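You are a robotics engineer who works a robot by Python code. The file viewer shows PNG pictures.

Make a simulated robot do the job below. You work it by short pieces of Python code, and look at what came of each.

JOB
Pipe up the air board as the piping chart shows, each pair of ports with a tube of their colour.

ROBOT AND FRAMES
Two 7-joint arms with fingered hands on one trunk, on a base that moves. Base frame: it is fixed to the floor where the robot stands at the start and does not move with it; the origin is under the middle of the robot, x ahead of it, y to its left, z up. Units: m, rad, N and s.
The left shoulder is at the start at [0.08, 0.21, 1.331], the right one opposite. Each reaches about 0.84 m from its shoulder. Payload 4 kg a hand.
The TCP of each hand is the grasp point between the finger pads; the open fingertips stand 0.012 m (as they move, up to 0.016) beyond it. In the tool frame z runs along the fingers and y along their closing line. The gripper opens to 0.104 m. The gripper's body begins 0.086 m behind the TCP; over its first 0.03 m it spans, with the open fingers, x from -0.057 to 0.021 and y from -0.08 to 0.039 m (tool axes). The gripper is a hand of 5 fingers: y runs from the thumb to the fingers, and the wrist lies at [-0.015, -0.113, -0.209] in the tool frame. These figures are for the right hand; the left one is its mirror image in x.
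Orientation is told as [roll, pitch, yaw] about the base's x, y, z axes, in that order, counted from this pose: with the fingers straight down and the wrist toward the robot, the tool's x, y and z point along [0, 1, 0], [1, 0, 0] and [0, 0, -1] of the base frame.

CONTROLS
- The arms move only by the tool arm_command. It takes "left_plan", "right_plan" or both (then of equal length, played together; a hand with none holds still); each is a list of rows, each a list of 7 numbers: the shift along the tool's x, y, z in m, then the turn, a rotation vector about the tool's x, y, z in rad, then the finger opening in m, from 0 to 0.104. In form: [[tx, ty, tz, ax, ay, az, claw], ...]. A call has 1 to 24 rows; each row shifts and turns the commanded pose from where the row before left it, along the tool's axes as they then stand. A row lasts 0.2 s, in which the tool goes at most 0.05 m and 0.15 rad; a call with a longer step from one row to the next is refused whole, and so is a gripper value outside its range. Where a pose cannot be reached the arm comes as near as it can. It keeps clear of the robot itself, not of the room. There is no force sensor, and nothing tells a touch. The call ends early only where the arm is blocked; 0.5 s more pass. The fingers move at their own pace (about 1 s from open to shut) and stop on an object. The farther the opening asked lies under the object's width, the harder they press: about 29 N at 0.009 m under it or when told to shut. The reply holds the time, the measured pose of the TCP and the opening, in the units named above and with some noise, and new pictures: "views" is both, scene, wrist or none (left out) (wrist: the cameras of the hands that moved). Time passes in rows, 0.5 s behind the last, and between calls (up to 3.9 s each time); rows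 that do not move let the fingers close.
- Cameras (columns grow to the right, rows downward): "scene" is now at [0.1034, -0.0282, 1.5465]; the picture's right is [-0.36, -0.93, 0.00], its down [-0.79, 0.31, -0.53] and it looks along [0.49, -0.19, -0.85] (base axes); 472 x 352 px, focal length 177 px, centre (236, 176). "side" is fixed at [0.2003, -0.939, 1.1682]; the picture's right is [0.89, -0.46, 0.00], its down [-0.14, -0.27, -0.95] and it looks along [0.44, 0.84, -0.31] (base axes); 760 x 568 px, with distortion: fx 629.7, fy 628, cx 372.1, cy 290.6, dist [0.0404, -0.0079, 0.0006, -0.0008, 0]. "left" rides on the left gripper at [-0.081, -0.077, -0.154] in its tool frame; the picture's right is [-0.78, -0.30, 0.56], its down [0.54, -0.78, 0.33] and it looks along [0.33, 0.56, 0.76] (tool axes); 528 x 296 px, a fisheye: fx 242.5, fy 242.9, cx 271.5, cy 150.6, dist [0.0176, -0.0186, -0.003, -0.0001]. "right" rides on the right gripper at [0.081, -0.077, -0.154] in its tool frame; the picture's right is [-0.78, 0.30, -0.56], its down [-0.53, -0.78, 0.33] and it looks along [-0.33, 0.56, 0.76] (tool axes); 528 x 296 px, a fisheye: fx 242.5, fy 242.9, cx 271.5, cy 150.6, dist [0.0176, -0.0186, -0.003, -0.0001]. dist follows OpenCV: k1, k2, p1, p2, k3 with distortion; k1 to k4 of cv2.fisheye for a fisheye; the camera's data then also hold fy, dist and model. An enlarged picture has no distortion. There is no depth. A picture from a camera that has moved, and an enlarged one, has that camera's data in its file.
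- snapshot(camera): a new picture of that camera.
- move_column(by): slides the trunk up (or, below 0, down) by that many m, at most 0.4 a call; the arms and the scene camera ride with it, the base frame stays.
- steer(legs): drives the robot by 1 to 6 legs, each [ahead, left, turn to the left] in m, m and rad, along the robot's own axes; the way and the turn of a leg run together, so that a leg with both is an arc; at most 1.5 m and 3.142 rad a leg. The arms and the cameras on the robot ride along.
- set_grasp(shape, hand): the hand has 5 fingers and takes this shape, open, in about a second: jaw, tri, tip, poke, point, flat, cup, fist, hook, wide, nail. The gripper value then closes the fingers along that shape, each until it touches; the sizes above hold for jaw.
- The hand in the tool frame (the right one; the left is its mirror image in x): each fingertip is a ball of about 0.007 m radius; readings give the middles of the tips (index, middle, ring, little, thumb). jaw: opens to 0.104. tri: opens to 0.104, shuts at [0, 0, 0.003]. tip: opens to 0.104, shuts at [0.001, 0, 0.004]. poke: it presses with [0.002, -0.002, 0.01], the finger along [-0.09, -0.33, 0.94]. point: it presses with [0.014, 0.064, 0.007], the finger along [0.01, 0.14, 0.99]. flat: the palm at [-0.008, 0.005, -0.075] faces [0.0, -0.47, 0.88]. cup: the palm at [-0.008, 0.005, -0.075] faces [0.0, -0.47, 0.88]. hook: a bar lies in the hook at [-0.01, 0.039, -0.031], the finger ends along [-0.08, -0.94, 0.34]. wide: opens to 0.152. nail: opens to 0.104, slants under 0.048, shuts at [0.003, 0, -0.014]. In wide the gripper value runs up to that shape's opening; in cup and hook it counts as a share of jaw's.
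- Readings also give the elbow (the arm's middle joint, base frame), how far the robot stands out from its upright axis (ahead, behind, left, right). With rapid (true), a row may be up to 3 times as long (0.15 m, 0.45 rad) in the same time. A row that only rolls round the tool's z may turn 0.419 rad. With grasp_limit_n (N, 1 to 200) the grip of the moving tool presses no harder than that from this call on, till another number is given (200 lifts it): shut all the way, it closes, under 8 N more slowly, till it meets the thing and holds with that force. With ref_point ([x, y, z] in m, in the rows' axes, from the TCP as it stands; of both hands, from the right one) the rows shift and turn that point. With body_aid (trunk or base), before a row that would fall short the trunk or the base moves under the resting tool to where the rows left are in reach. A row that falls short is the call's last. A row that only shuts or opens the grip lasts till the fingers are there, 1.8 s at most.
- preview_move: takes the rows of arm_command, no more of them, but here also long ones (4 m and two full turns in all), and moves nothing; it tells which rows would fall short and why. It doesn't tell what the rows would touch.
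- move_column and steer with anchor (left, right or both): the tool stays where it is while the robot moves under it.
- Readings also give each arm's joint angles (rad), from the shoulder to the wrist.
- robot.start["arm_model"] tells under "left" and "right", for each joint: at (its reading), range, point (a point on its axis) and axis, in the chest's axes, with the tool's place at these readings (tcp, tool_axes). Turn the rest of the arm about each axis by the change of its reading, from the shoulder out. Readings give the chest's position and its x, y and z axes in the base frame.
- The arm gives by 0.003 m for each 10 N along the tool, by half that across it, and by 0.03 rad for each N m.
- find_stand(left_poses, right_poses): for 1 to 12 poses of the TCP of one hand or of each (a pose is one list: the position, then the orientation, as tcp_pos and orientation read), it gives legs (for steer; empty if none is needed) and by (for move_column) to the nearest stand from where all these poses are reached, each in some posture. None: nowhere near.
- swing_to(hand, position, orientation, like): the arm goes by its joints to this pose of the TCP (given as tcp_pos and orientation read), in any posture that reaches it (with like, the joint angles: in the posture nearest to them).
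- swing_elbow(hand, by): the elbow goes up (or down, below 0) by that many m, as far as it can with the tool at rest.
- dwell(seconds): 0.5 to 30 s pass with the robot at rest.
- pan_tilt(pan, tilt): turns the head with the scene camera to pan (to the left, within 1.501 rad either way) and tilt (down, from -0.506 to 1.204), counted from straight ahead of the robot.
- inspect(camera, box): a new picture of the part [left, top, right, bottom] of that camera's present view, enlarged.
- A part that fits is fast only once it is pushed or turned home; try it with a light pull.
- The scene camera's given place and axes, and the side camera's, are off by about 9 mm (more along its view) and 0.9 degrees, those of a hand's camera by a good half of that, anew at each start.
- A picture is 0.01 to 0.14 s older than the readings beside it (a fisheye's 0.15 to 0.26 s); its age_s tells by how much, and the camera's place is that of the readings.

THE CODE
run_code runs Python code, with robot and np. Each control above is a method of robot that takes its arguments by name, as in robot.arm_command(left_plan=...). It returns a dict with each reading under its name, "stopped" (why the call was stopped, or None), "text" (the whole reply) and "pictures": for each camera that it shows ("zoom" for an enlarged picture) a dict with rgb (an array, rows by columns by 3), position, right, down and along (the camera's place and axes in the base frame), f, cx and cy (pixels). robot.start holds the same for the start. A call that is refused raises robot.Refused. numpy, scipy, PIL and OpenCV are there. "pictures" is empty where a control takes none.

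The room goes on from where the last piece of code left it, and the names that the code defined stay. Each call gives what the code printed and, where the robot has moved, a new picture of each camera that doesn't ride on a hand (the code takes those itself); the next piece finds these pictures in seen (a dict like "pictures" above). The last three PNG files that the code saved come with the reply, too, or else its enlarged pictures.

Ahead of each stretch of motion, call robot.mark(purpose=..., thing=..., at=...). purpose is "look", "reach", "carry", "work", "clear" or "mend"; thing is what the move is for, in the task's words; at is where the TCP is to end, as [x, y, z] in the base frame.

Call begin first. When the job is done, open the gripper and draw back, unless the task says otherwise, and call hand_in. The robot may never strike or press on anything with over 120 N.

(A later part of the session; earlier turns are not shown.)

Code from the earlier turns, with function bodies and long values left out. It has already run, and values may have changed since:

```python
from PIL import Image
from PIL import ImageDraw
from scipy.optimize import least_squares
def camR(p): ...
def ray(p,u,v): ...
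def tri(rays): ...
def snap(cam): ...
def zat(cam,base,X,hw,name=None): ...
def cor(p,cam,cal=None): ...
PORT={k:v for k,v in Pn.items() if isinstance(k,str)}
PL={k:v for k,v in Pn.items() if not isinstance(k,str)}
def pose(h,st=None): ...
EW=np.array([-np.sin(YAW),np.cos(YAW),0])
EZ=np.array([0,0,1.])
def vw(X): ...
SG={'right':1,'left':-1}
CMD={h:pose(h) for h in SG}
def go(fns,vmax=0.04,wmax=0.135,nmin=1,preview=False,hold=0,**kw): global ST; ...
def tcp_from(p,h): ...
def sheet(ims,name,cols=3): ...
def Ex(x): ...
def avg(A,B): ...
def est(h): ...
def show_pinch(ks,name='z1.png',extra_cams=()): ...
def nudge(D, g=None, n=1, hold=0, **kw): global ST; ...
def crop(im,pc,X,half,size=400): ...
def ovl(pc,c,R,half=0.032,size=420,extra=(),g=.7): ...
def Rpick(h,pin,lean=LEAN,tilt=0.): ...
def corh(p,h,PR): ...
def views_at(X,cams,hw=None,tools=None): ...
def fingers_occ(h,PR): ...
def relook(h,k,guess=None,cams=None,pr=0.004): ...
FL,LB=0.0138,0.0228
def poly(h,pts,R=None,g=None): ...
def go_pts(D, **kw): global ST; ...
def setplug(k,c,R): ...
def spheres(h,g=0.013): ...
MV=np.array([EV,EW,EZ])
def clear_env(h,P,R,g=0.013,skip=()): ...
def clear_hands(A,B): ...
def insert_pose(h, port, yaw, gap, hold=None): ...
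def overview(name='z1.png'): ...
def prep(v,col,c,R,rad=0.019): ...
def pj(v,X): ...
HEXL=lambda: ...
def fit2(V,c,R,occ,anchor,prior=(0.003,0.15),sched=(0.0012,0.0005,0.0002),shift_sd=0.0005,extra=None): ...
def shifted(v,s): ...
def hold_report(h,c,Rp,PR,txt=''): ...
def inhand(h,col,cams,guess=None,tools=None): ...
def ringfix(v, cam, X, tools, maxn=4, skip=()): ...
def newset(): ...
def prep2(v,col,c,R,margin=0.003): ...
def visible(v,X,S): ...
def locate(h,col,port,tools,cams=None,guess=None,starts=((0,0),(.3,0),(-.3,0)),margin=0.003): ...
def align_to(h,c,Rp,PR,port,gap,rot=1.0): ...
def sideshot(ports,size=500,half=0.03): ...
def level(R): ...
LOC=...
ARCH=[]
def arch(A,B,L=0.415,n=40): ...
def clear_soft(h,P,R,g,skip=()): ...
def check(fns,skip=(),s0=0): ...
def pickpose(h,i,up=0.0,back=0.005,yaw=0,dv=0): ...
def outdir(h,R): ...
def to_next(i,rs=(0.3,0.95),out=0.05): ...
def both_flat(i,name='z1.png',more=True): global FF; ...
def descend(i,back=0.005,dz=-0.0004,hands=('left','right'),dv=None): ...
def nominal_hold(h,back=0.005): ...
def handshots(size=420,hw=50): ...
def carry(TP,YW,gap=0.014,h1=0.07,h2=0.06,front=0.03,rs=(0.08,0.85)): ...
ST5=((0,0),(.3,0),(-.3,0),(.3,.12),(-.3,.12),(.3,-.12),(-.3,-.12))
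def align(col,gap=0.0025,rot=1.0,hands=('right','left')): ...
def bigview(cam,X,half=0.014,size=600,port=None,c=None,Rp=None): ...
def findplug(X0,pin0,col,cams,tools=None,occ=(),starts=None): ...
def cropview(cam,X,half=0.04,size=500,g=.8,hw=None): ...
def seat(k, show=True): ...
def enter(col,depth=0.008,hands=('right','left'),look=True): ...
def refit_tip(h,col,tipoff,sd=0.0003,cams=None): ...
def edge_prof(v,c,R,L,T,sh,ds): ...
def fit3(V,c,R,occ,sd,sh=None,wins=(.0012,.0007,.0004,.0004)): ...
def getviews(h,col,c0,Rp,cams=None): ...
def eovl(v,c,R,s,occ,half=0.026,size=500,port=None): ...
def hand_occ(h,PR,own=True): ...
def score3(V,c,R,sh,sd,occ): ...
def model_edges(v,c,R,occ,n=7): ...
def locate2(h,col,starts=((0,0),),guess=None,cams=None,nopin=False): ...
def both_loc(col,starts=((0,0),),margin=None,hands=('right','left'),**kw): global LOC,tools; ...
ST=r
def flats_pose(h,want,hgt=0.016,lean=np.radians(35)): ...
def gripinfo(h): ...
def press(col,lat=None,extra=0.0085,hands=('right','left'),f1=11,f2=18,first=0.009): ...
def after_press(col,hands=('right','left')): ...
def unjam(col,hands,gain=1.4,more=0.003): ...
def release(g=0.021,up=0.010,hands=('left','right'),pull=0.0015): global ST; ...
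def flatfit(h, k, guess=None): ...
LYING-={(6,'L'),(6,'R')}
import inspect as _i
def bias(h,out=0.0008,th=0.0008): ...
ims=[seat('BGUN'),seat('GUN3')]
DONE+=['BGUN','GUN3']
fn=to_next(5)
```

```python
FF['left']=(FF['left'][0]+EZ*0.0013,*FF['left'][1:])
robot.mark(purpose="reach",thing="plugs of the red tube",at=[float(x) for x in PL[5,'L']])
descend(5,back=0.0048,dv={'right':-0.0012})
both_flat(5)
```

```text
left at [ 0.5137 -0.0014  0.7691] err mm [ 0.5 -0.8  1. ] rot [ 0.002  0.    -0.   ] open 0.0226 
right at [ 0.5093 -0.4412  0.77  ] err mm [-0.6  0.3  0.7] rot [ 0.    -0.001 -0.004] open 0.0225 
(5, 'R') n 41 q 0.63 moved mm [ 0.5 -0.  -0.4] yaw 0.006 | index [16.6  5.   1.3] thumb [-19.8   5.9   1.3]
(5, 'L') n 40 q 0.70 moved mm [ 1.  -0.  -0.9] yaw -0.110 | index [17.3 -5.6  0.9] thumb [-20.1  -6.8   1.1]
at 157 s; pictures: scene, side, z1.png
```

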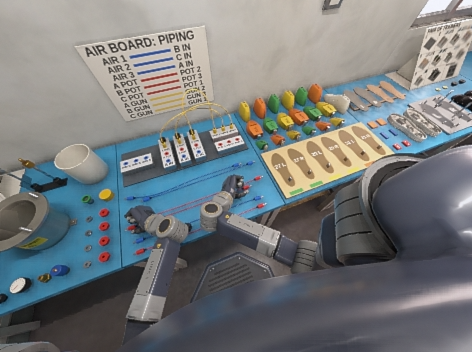

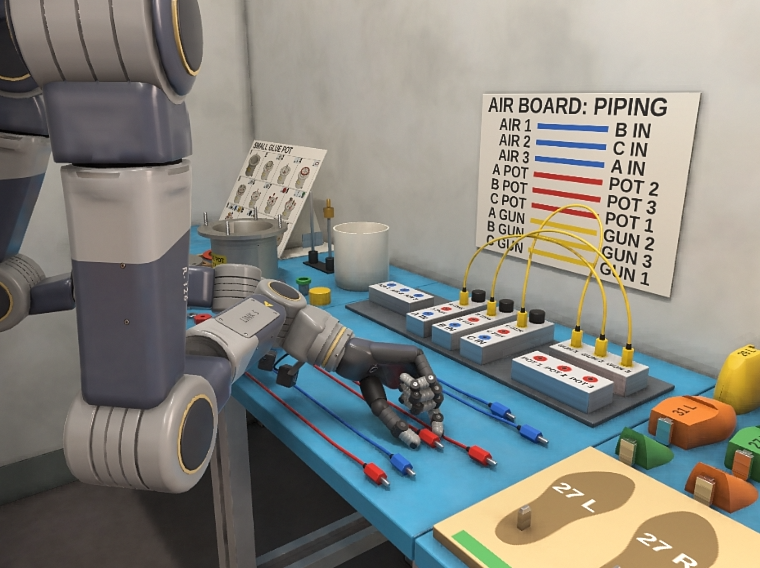

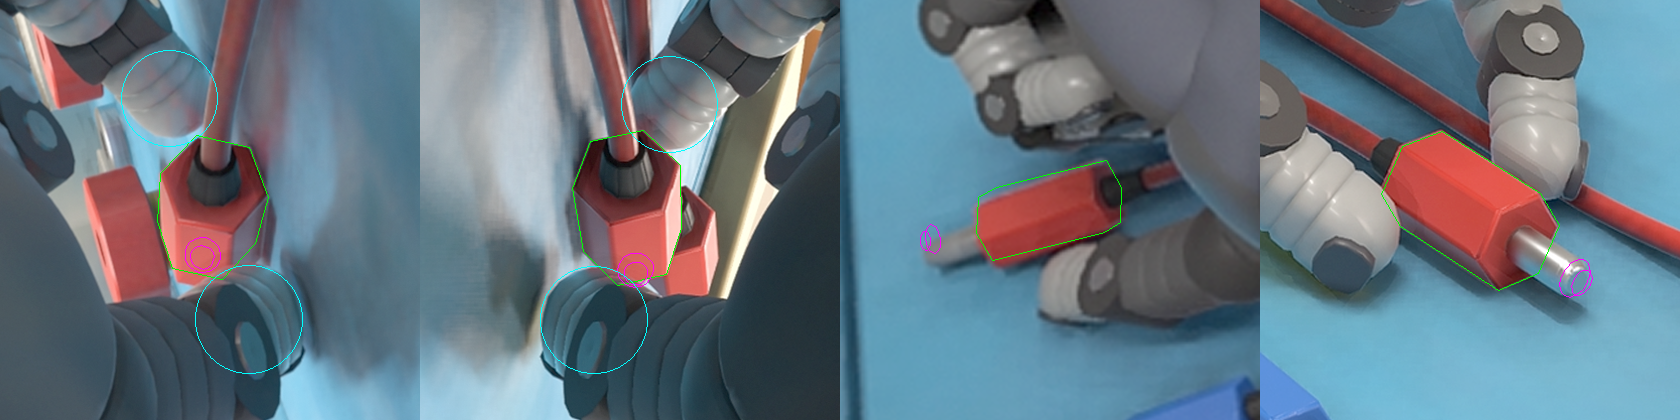

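```python
nudge({'left':np.zeros(3),'right':np.zeros(3)},g=0.0,grasp_limit_n=6)
for h in SG: CMD[h]=est(h)[0]
LYING-={(5,'L'),(5,'R')}
TP={'left':'CPOT','right':'POT1'}; YW={'left':np.radians(35),'right':np.radians(10)}
print(ST['left_fingertips'][0::4],ST['right_fingertips'][0::4])
handshots()
fn=carry(TP,YW,rs=(0.0,0.72)); check(fn); go(fn,preview=True)
```

```text
left asked [0. 0. 0.] moved [-0.3 -0.2  0.2] rot [ 0.    -0.002  0.   ] open 0.0078 
right asked [0. 0. 0.] moved [-0.4 -1.4  1.5] rot [-0.    -0.     0.002] open 0.0049 
[[-0.0007, 0.0125, 0.0043], [0.0014, -0.0134, 0.0034]] [[-0.0004, 0.0126, 0.0046], [-0.0002, -0.0132, 0.0035]]
hands apart 0.005 s=0.00 {'right': "0.0072 table s=0.00 / 0.0320 (7, 'R') s=0.00", 'left': "0.0065 table s=0.00 / 0.0103 (4, 'L') s=0.00"}
16 rows: every row is in reach
left fingertips at the last pose, as now bent (base frame): [[0.827, -0.195, 0.843], [0.788, -0.176, 0.885], [0.773, -0.165, 0.882], [0.764, -0.156, 0.88], [0.806, -0.21, 0.844]]
right fingertips at the last pose, as now bent (base frame): [[0.808, -0.308, 0.841], [0.791, -0.347, 0.884], [0.786, -0.365, 0.88], [0.785, -0.377, 0.879], [0.782, -0.308, 0.842]]
at 158 s; pictures: scene, side, 2368_zoom.png, 2372_zoom.png
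```

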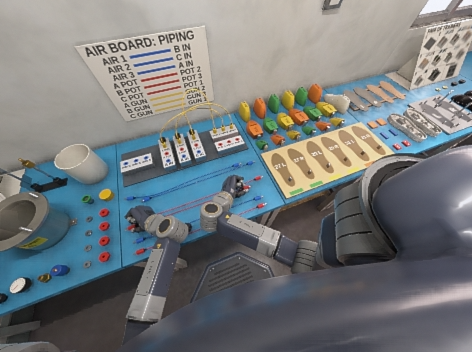

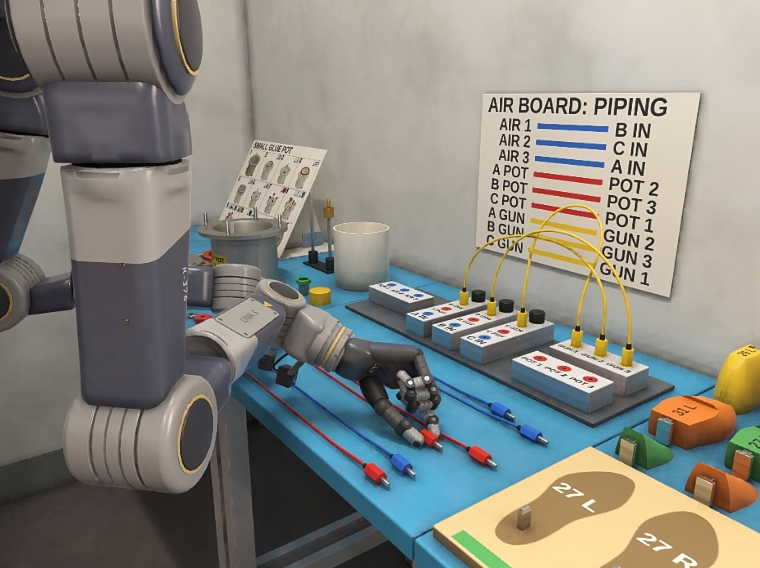

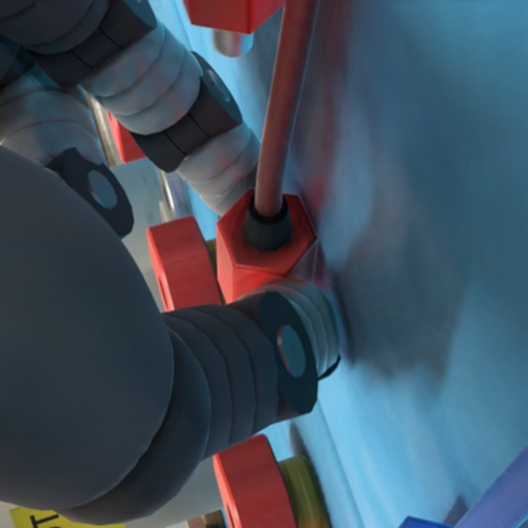

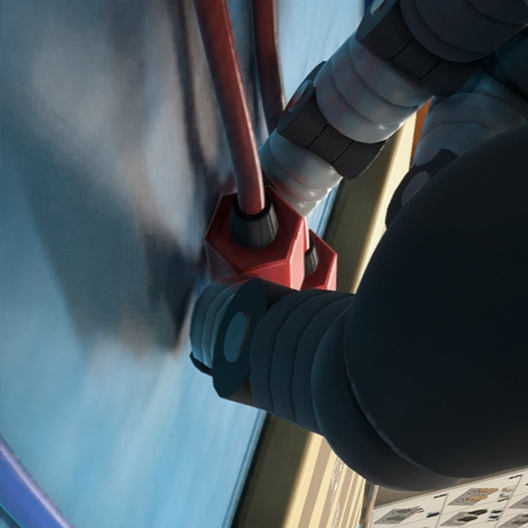

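```python
robot.mark(purpose="carry",thing="red tube to C POT and POT 1",at=[float(x) for x in fn['left'](1.)[0]])
go(fn,hold=1); both_loc('r',ST5)
```

```text
right 17 rows; at [ 0.7415 -0.4208  0.8443] err mm [-2.7 -0.5 -3.2] rot [ 0.001  0.003 -0.001] open 0.0061 q [-0.328, 0.588, 0.768, 1.258, 0.29, -1.162, -0.124]
left 17 rows; at [ 0.7794 -0.3124  0.8464] err mm [-0.4  0.6 -1.1] rot [-0.001  0.001 -0.004] open 0.0084 q [-0.452, 0.67, -0.063, 0.998, -0.403, -0.913, 1.461]
right score 0.59 centre [-1.6 -0.7  9.5] tip [-17.5  -0.2  29.2] pivot 38.9 skew 1.0 roll 3 | world axis [ 0.004 -0.07  -0.998]
   POT1 tip offset mm [-2.2  0.6 10.7] ['right', 'left', 'side', 'scene'] [[0.3, 0.3], [-0.1, -0.3], [-0.0, 0.0], [-0.0, 0.0]]
left score 0.50 centre [ 1.6 -0.8  9.7] tip [17.4 -2.  29.5] pivot 38.7 skew -2.6 roll 6 | world axis [-0.075  0.025 -0.997]
   CPOT tip offset mm [-1.7 -1.9 12.8] ['left', 'right', 'side'] [[-0.0, -0.0], [-0.6, -0.5], [0.0, 0.1]]
at 163 s; pictures: scene, side, z1.png
```

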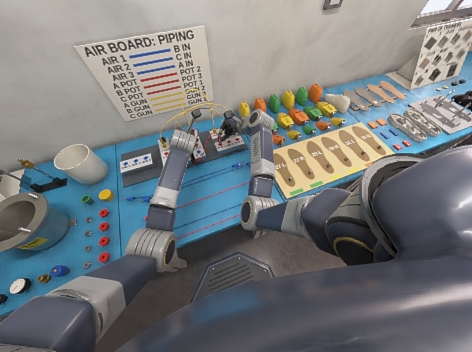

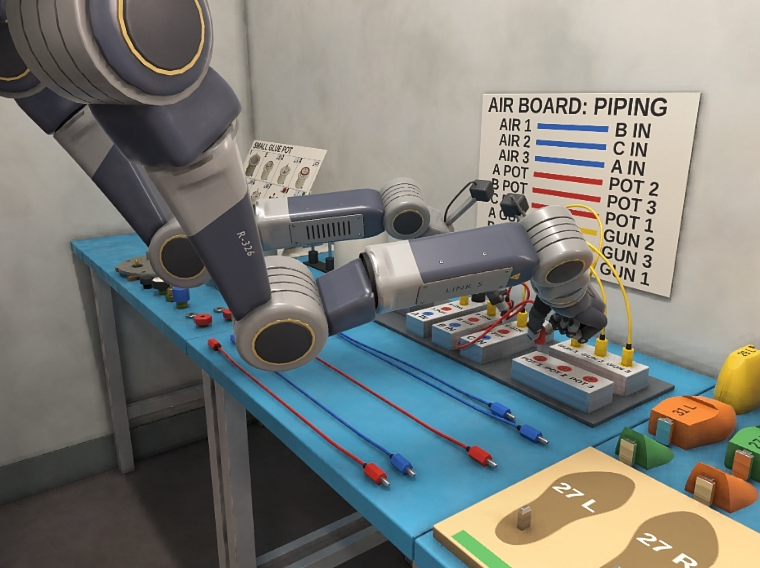

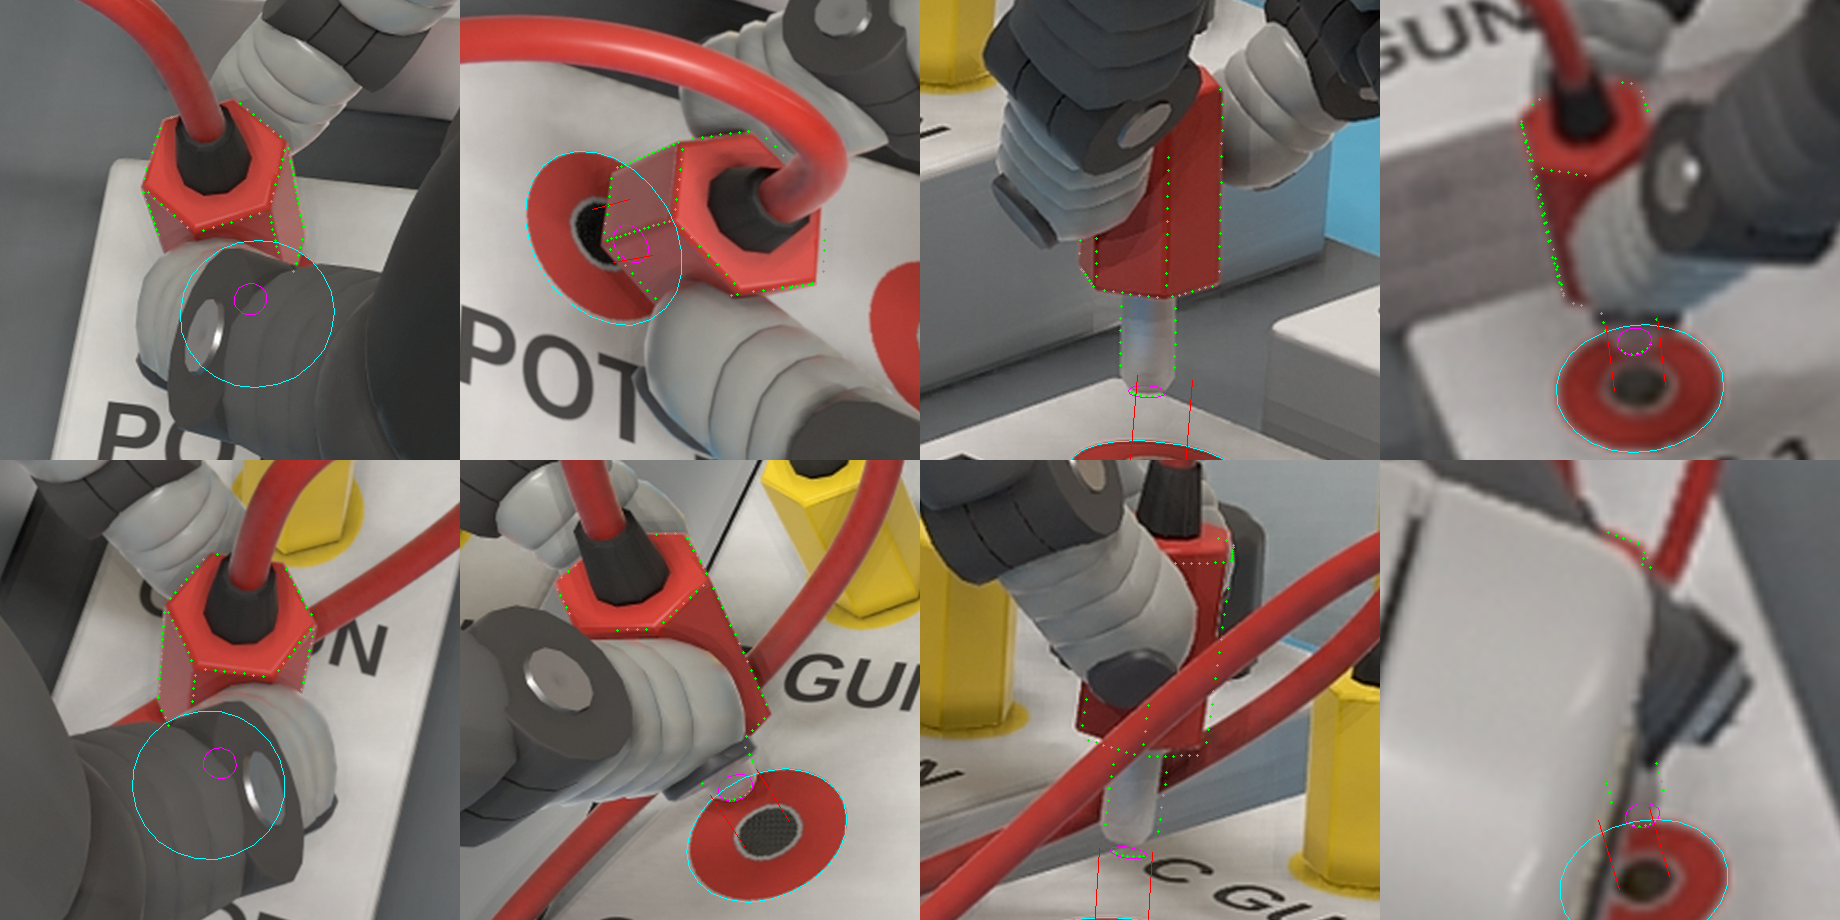

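```python
a=robot.inspect(camera='side',box=[400,230,640,410])['pictures']['zoom']['rgb']
b=robot.inspect(camera='scene',box=[150,100,270,190])['pictures']['zoom']['rgb']
l=snap('left')['rgb']; r_=snap('right')['rgb']
Image.fromarray(a).resize((1140,852)).save('z1.png'); Image.fromarray(b).resize((944,704)).save('z2.png')
Image.fromarray(np.vstack([l,r_])).resize((1320,1480),Image.BICUBIC).save('z3.png')
```

```text
at 163 s; pictures: z1.png, z2.png, z3.png
```

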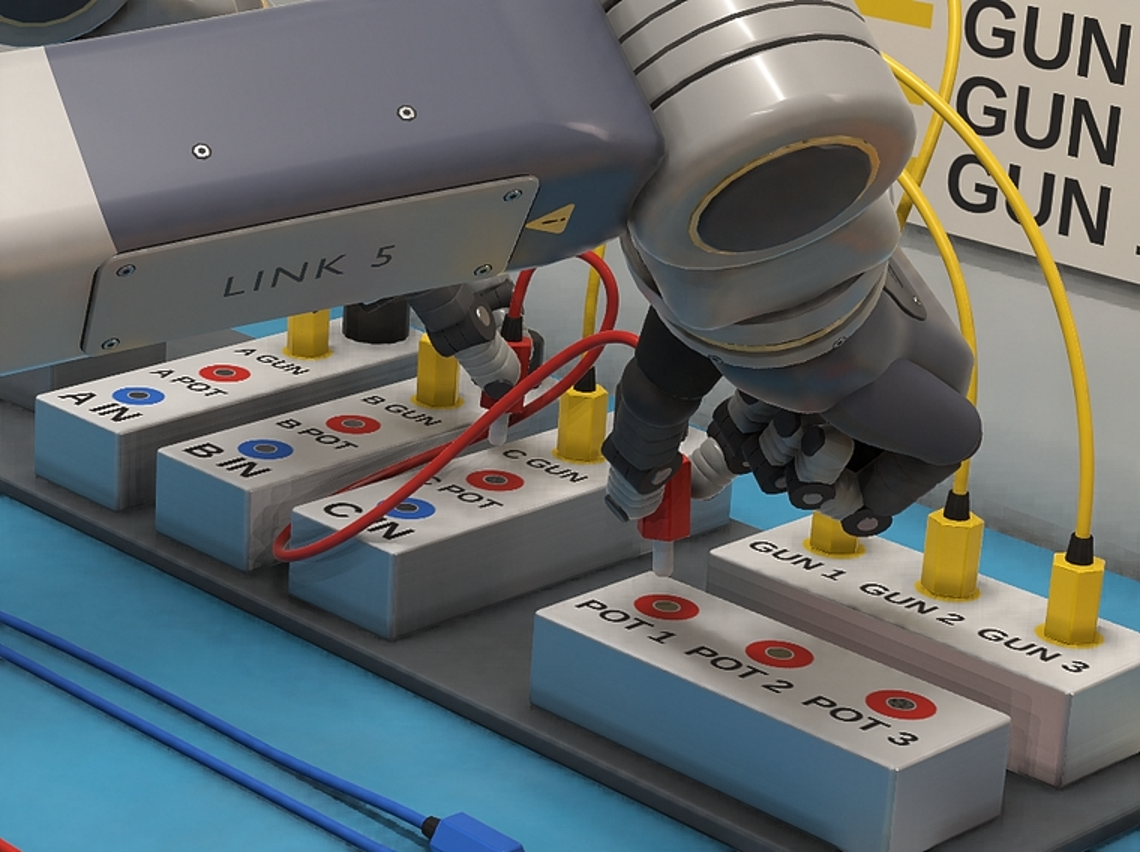

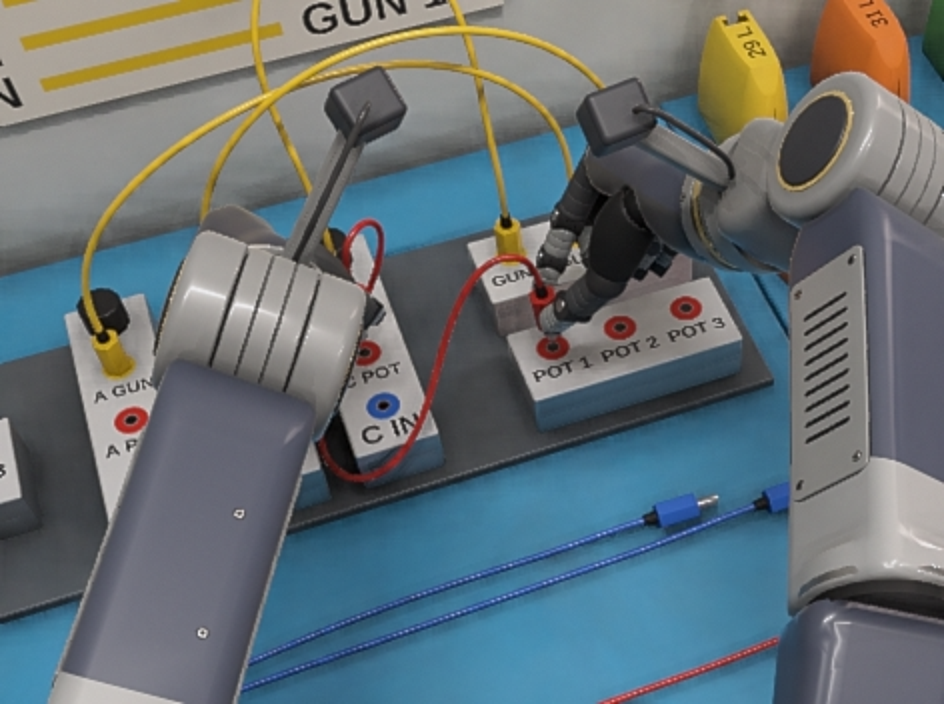

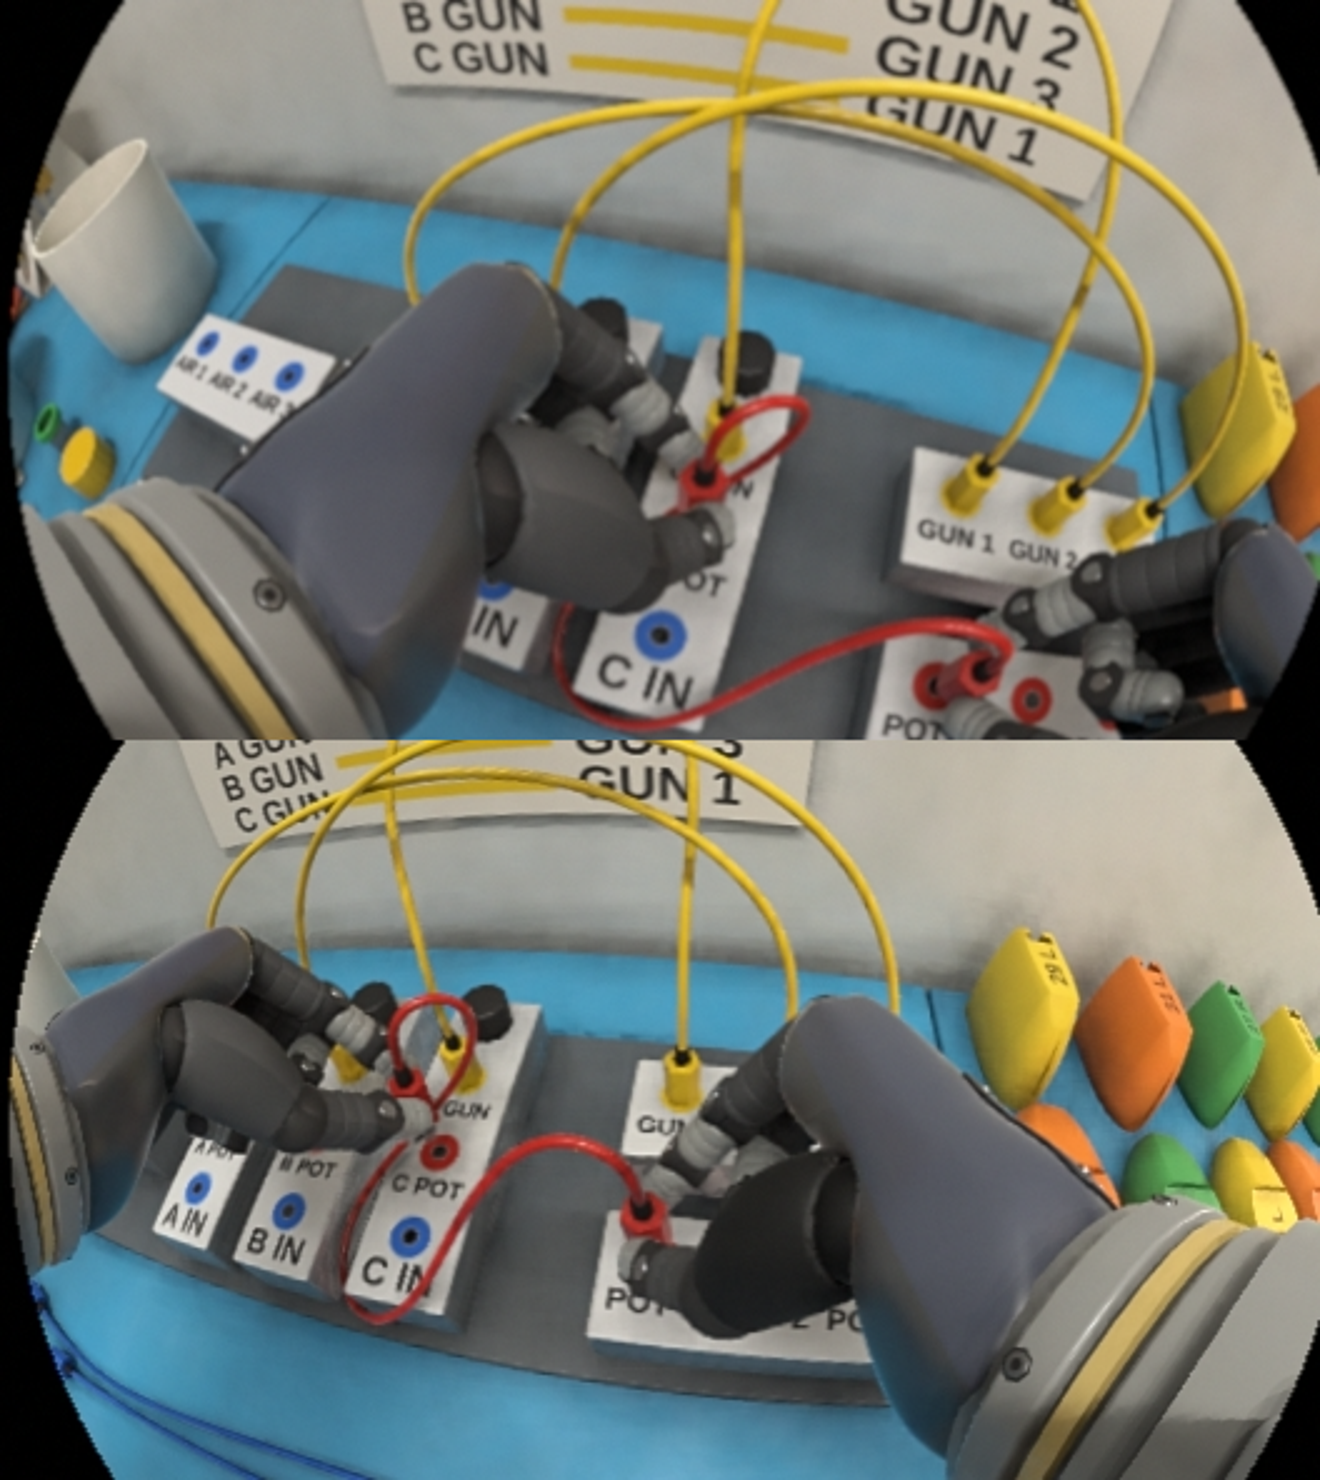

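```python
X=LOC['left'][0]
VV={cam:cropview(cam,X,0.06,640) for cam in('left','right','side','scene')}
sheet([Image.fromarray(VV[c]['rgb']) for c in VV],'z1.png',2)
```

```text
at 163 s; pictures: z1.png
```

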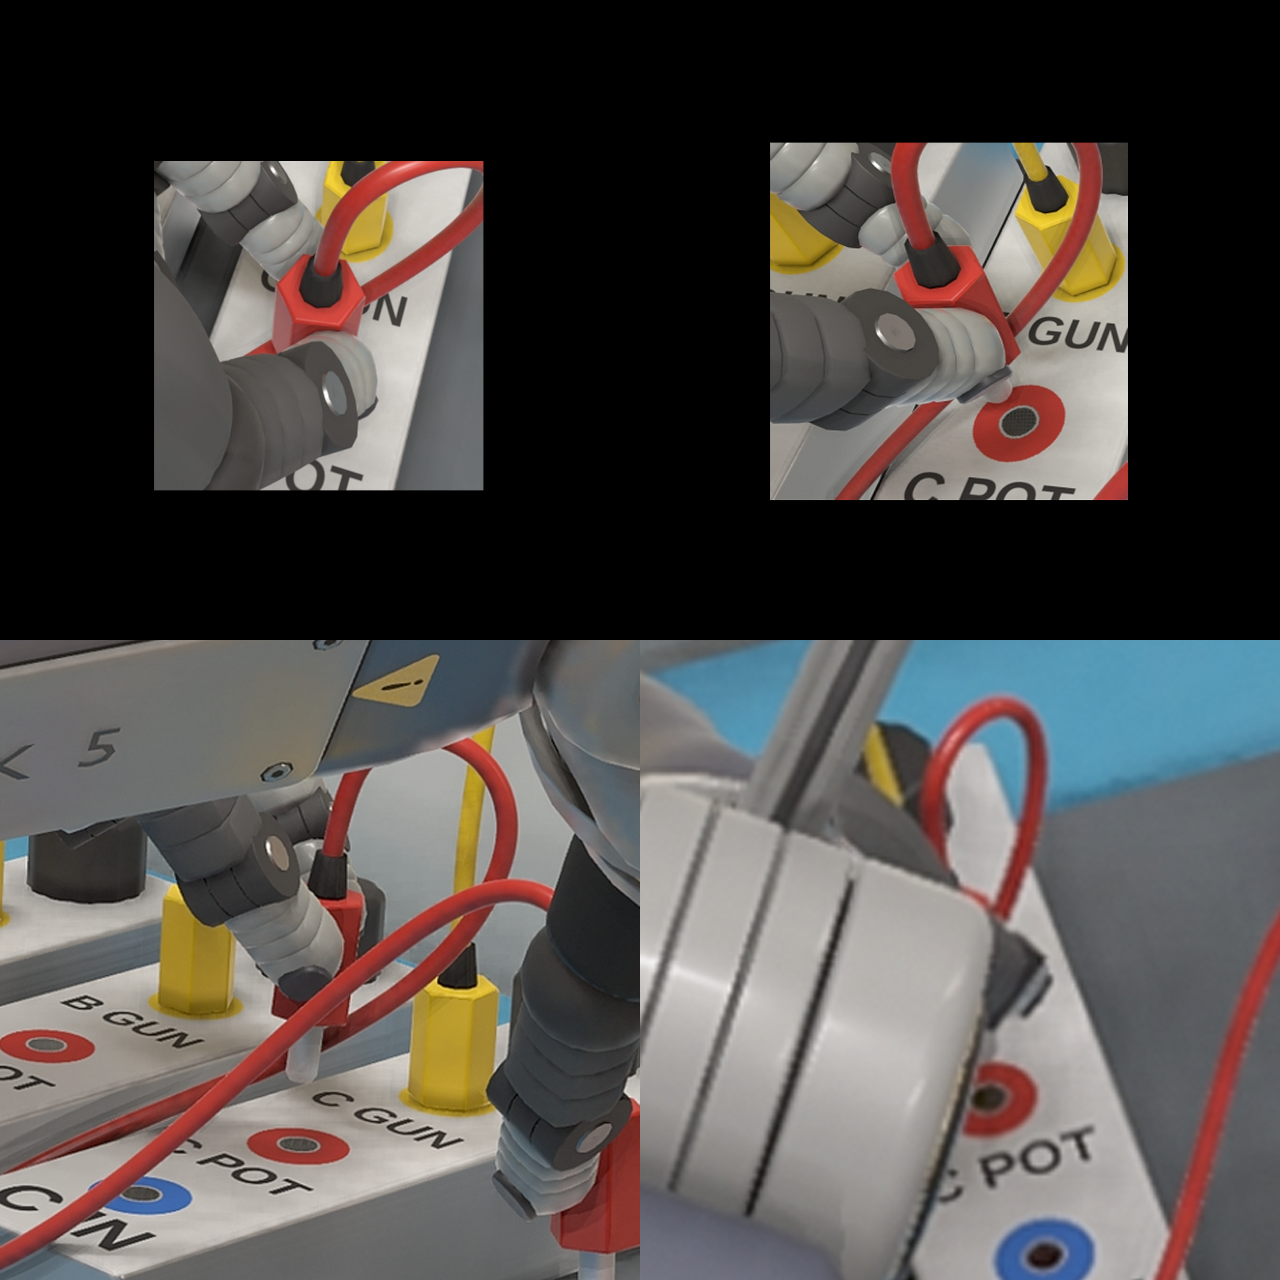

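```python
X=(PORT['CIN']+PORT['CPOT'])/2+EZ*0.02-EW*0.02
def wide(cam,X,hw):
    b=cor(snap(cam),cam); p=zat(cam,b,X,hw); v=corh(p,cam,est(cam)[0]) if cam in SG else cor(p,cam); v['cam']=cam; return v
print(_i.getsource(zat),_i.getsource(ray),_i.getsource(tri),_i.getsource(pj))
W={'left':wide('left',X,110),'right':wide('right',X,110),'side':wide('side',X,85),'scene':wide('scene',X,38)}
for c in W: print(c,W[c]['rgb'].shape)
sheet([Image.fromarray(W[c]['rgb']).resize((700,700)) for c in W],'z1.png',2)
for k in('BIN','CIN','CPOT','CGUN','POT1'): print(k,vw(PORT[k]))
```

```text
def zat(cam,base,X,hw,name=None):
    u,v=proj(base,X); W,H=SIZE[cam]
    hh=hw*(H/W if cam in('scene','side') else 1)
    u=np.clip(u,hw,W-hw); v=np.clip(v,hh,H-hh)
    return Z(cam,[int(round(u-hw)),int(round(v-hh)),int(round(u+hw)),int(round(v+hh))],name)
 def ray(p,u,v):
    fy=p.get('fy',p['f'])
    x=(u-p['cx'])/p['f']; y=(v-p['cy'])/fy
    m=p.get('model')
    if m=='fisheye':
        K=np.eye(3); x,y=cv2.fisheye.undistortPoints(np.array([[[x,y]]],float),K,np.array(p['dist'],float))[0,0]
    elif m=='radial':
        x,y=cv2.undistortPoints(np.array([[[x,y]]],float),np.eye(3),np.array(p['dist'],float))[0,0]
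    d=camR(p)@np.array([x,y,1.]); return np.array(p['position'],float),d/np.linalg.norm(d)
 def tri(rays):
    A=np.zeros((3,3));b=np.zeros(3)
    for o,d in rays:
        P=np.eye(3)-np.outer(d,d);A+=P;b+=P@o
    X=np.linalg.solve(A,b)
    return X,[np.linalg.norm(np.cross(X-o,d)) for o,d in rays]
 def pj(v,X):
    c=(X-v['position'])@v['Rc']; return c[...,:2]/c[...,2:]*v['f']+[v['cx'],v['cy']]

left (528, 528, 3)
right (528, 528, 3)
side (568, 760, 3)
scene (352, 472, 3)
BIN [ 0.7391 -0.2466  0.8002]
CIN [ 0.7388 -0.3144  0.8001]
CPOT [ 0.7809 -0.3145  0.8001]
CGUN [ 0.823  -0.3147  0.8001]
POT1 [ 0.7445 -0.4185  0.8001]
at 163 s; pictures: z1.png
```

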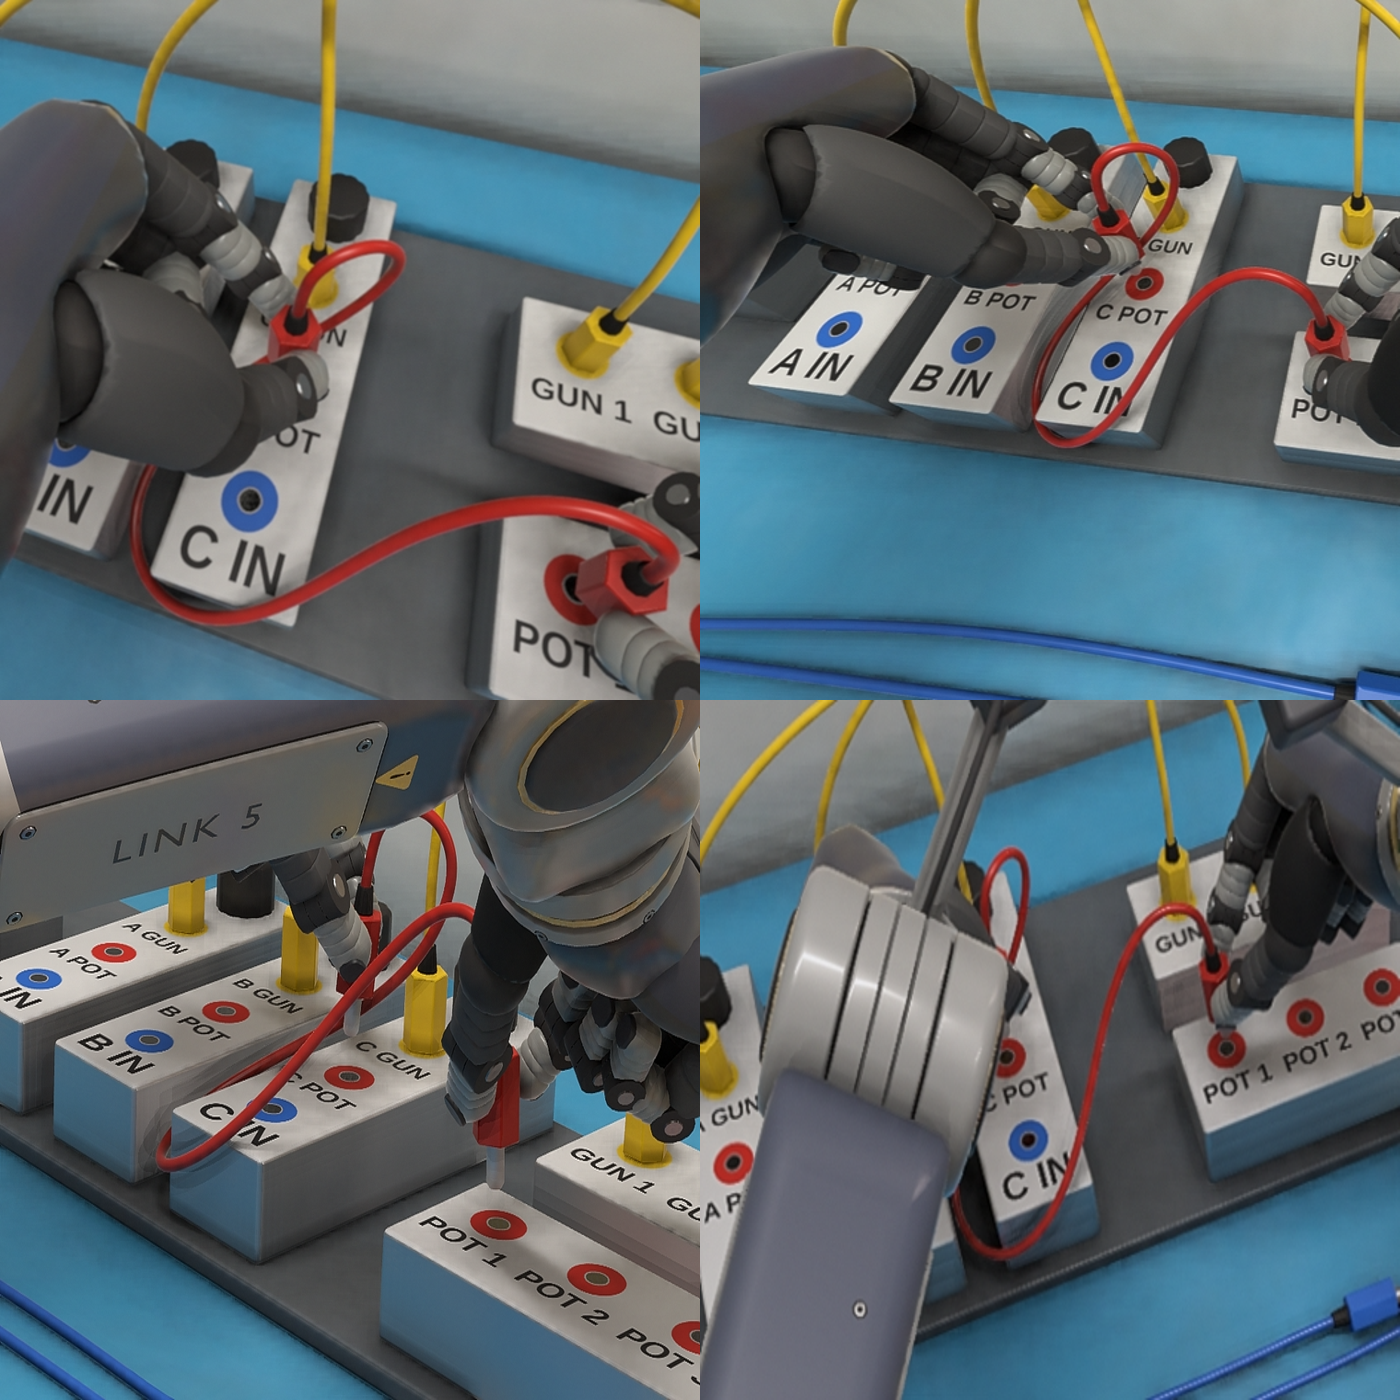

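```python
from scipy.interpolate import CubicSpline
from scipy.ndimage import distance_transform_edt
# hand-picked centre lines (700 px tiles)
PLN={'left':[[(297,318),(305,285),(330,260),(375,243),(400,250),(398,270),(360,303),(322,325)],[(150,470),(140,520),(148,570),(185,610),(230,618),(280,600),(380,545),(470,512),(540,501),(610,510),(660,535),(672,555)]],
'right':[[(402,205),(396,175),(410,152),(440,146),(468,157),(476,185),(462,220),(445,247)],[(412,278),(375,315),(345,360),(337,410),(350,438),(375,442),(405,420),(440,370),(480,312),(520,281),(560,273),(600,289),(622,318)]],
'side':[[(367,185),(372,145)],[(415,112),(440,125),(452,165),(440,225),(405,272),(372,300)],[(340,325),(290,350),(225,385)],[(168,440),(161,458),(180,463),(215,440),(280,372),(340,310),(400,240),(440,212),(470,213)]],
'scene':[[(287,215),(290,170),(310,148),(325,175),(322,220),(312,260)],[(257,495),(270,535),(300,556),(335,535),(370,470),(395,370),(420,275),(445,220),(475,207),(505,225)]]}
def tile2px(c,p): H,W_=W[c]['rgb'].shape[:2]; return np.array(p,float)*[W_/700,H/700]
for v in W.values(): v['Rc']=camR(v)
cl,Rl_=LOC['left'][:2]; cr,Rr_=LOC['right'][:2]
A0=cl-Rl_[:,2]*(LB/2+.008); B0=cr-Rr_[:,2]*(LB/2+.008)
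init=np.array([vw(A0),vw(A0)+[0.004,-.003,.022],vw(A0)+[.022,-.015,.02],vw(A0)+[.026,-.014,-.008],vw(A0)+[.008,0,-.035],[.76,-.293,.805],[.73,-.283,.795],[.705,-.29,.793],[.70,-.315,.80],[.712,-.345,.825],[.727,-.375,.86],[.738,-.40,.878],vw(B0)+[-.001,.004,.014],vw(B0)])
def unvw(Q): return np.asarray(Q)@MV
ss=np.linspace(0,1,len(init)); sf=np.linspace(0,1,400)
def curve(x): return CubicSpline(ss,np.vstack([vw(A0),x.reshape(-1,3),vw(B0)]))(sf)
def res(x):
    C=curve(x); Wp=unvw(C); out=[]
    for c,v in W.items():
        uv=pj(v,Wp); dist=np.linalg.norm(Wp-v['position'],axis=1)
        for seg in PLN[c]:
            for p in tile2px(c,seg):
                d=np.linalg.norm(uv-p,axis=1); j=np.clip(d.argmin(),1,398); t=uv[j+1]-uv[j-1]; t/=np.linalg.norm(t); e=p-uv[j]
                out.append((t[0]*e[1]-t[1]*e[0])*dist[j]/v['f']/0.0007)
    K=C[::10]; out+=list((np.diff(K,3,axis=0)/0.002).ravel()); ds=np.linalg.norm(np.diff(K,axis=0),axis=1); out+=list((ds-ds.mean())/0.002)
    return np.array(out)
s=least_squares(res,init[1:-1].ravel(),loss='soft_l1',x_scale=.003); C=curve(s.x)
L_=np.r_[0,np.cumsum(np.linalg.norm(np.diff(C,axis=0),axis=1))]; print('length',L_[-1],'cost',s.cost)
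for j in range(0,400,13): print(round(L_[j],3),np.round((C[j]-vw(PORT['CPOT']))*1000))
print('plug centre',np.round(vw(cl-PORT['CPOT'])*1000,1))
ims=[]
for c,v in W.items():
    im=Image.fromarray(v['rgb']).resize((700,700)); H,W_=v['rgb'].shape[:2]; d=ImageDraw.Draw(im); d.line([tuple(p) for p in pj(v,unvw(C))*[700/W_,700/H]],fill='lime'); ims.append(im)
sheet(ims,'z1.png',2); CRV=C.copy()
```

```text
length 0.4172469092323206 cost 36.04248782549932
0.0 [ 2. -3. 57.]
0.019 [ 4. -6. 76.]
0.031 [ 10. -13.  83.]
0.041 [ 16. -20.  82.]
0.052 [ 21. -26.  74.]
0.064 [ 23. -28.  63.]
0.077 [ 21. -24.  50.]
0.092 [ 16. -17.  38.]
0.107 [10. -9. 27.]
0.121 [ 3.  0. 19.]
0.135 [-4. 10. 12.]
0.149 [-13.  19.   6.]
0.163 [-22.  28.  -0.]
0.177 [-33.  35.  -6.]
0.191 [-44.  39. -12.]
0.204 [-57.  38. -17.]
0.217 [-68.  32. -19.]
0.23 [-75.  22. -17.]
0.244 [-77.  10. -10.]
0.259 [-76.  -2.  -2.]
0.273 [-72. -11.   8.]
0.287 [-66. -19.  18.]
0.3 [-60. -27.  28.]
0.314 [-53. -35.  38.]
0.329 [-47. -42.  48.]
0.344 [-42. -51.  59.]
0.358 [-38. -60.  70.]
0.371 [-36. -71.  77.]
0.383 [-35. -82.  80.]
0.393 [-36. -91.  77.]
0.405 [-37. -98.  67.]
plug centre [ 0.2 -2.5 38.1]
at 163 s; pictures: z1.png
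```

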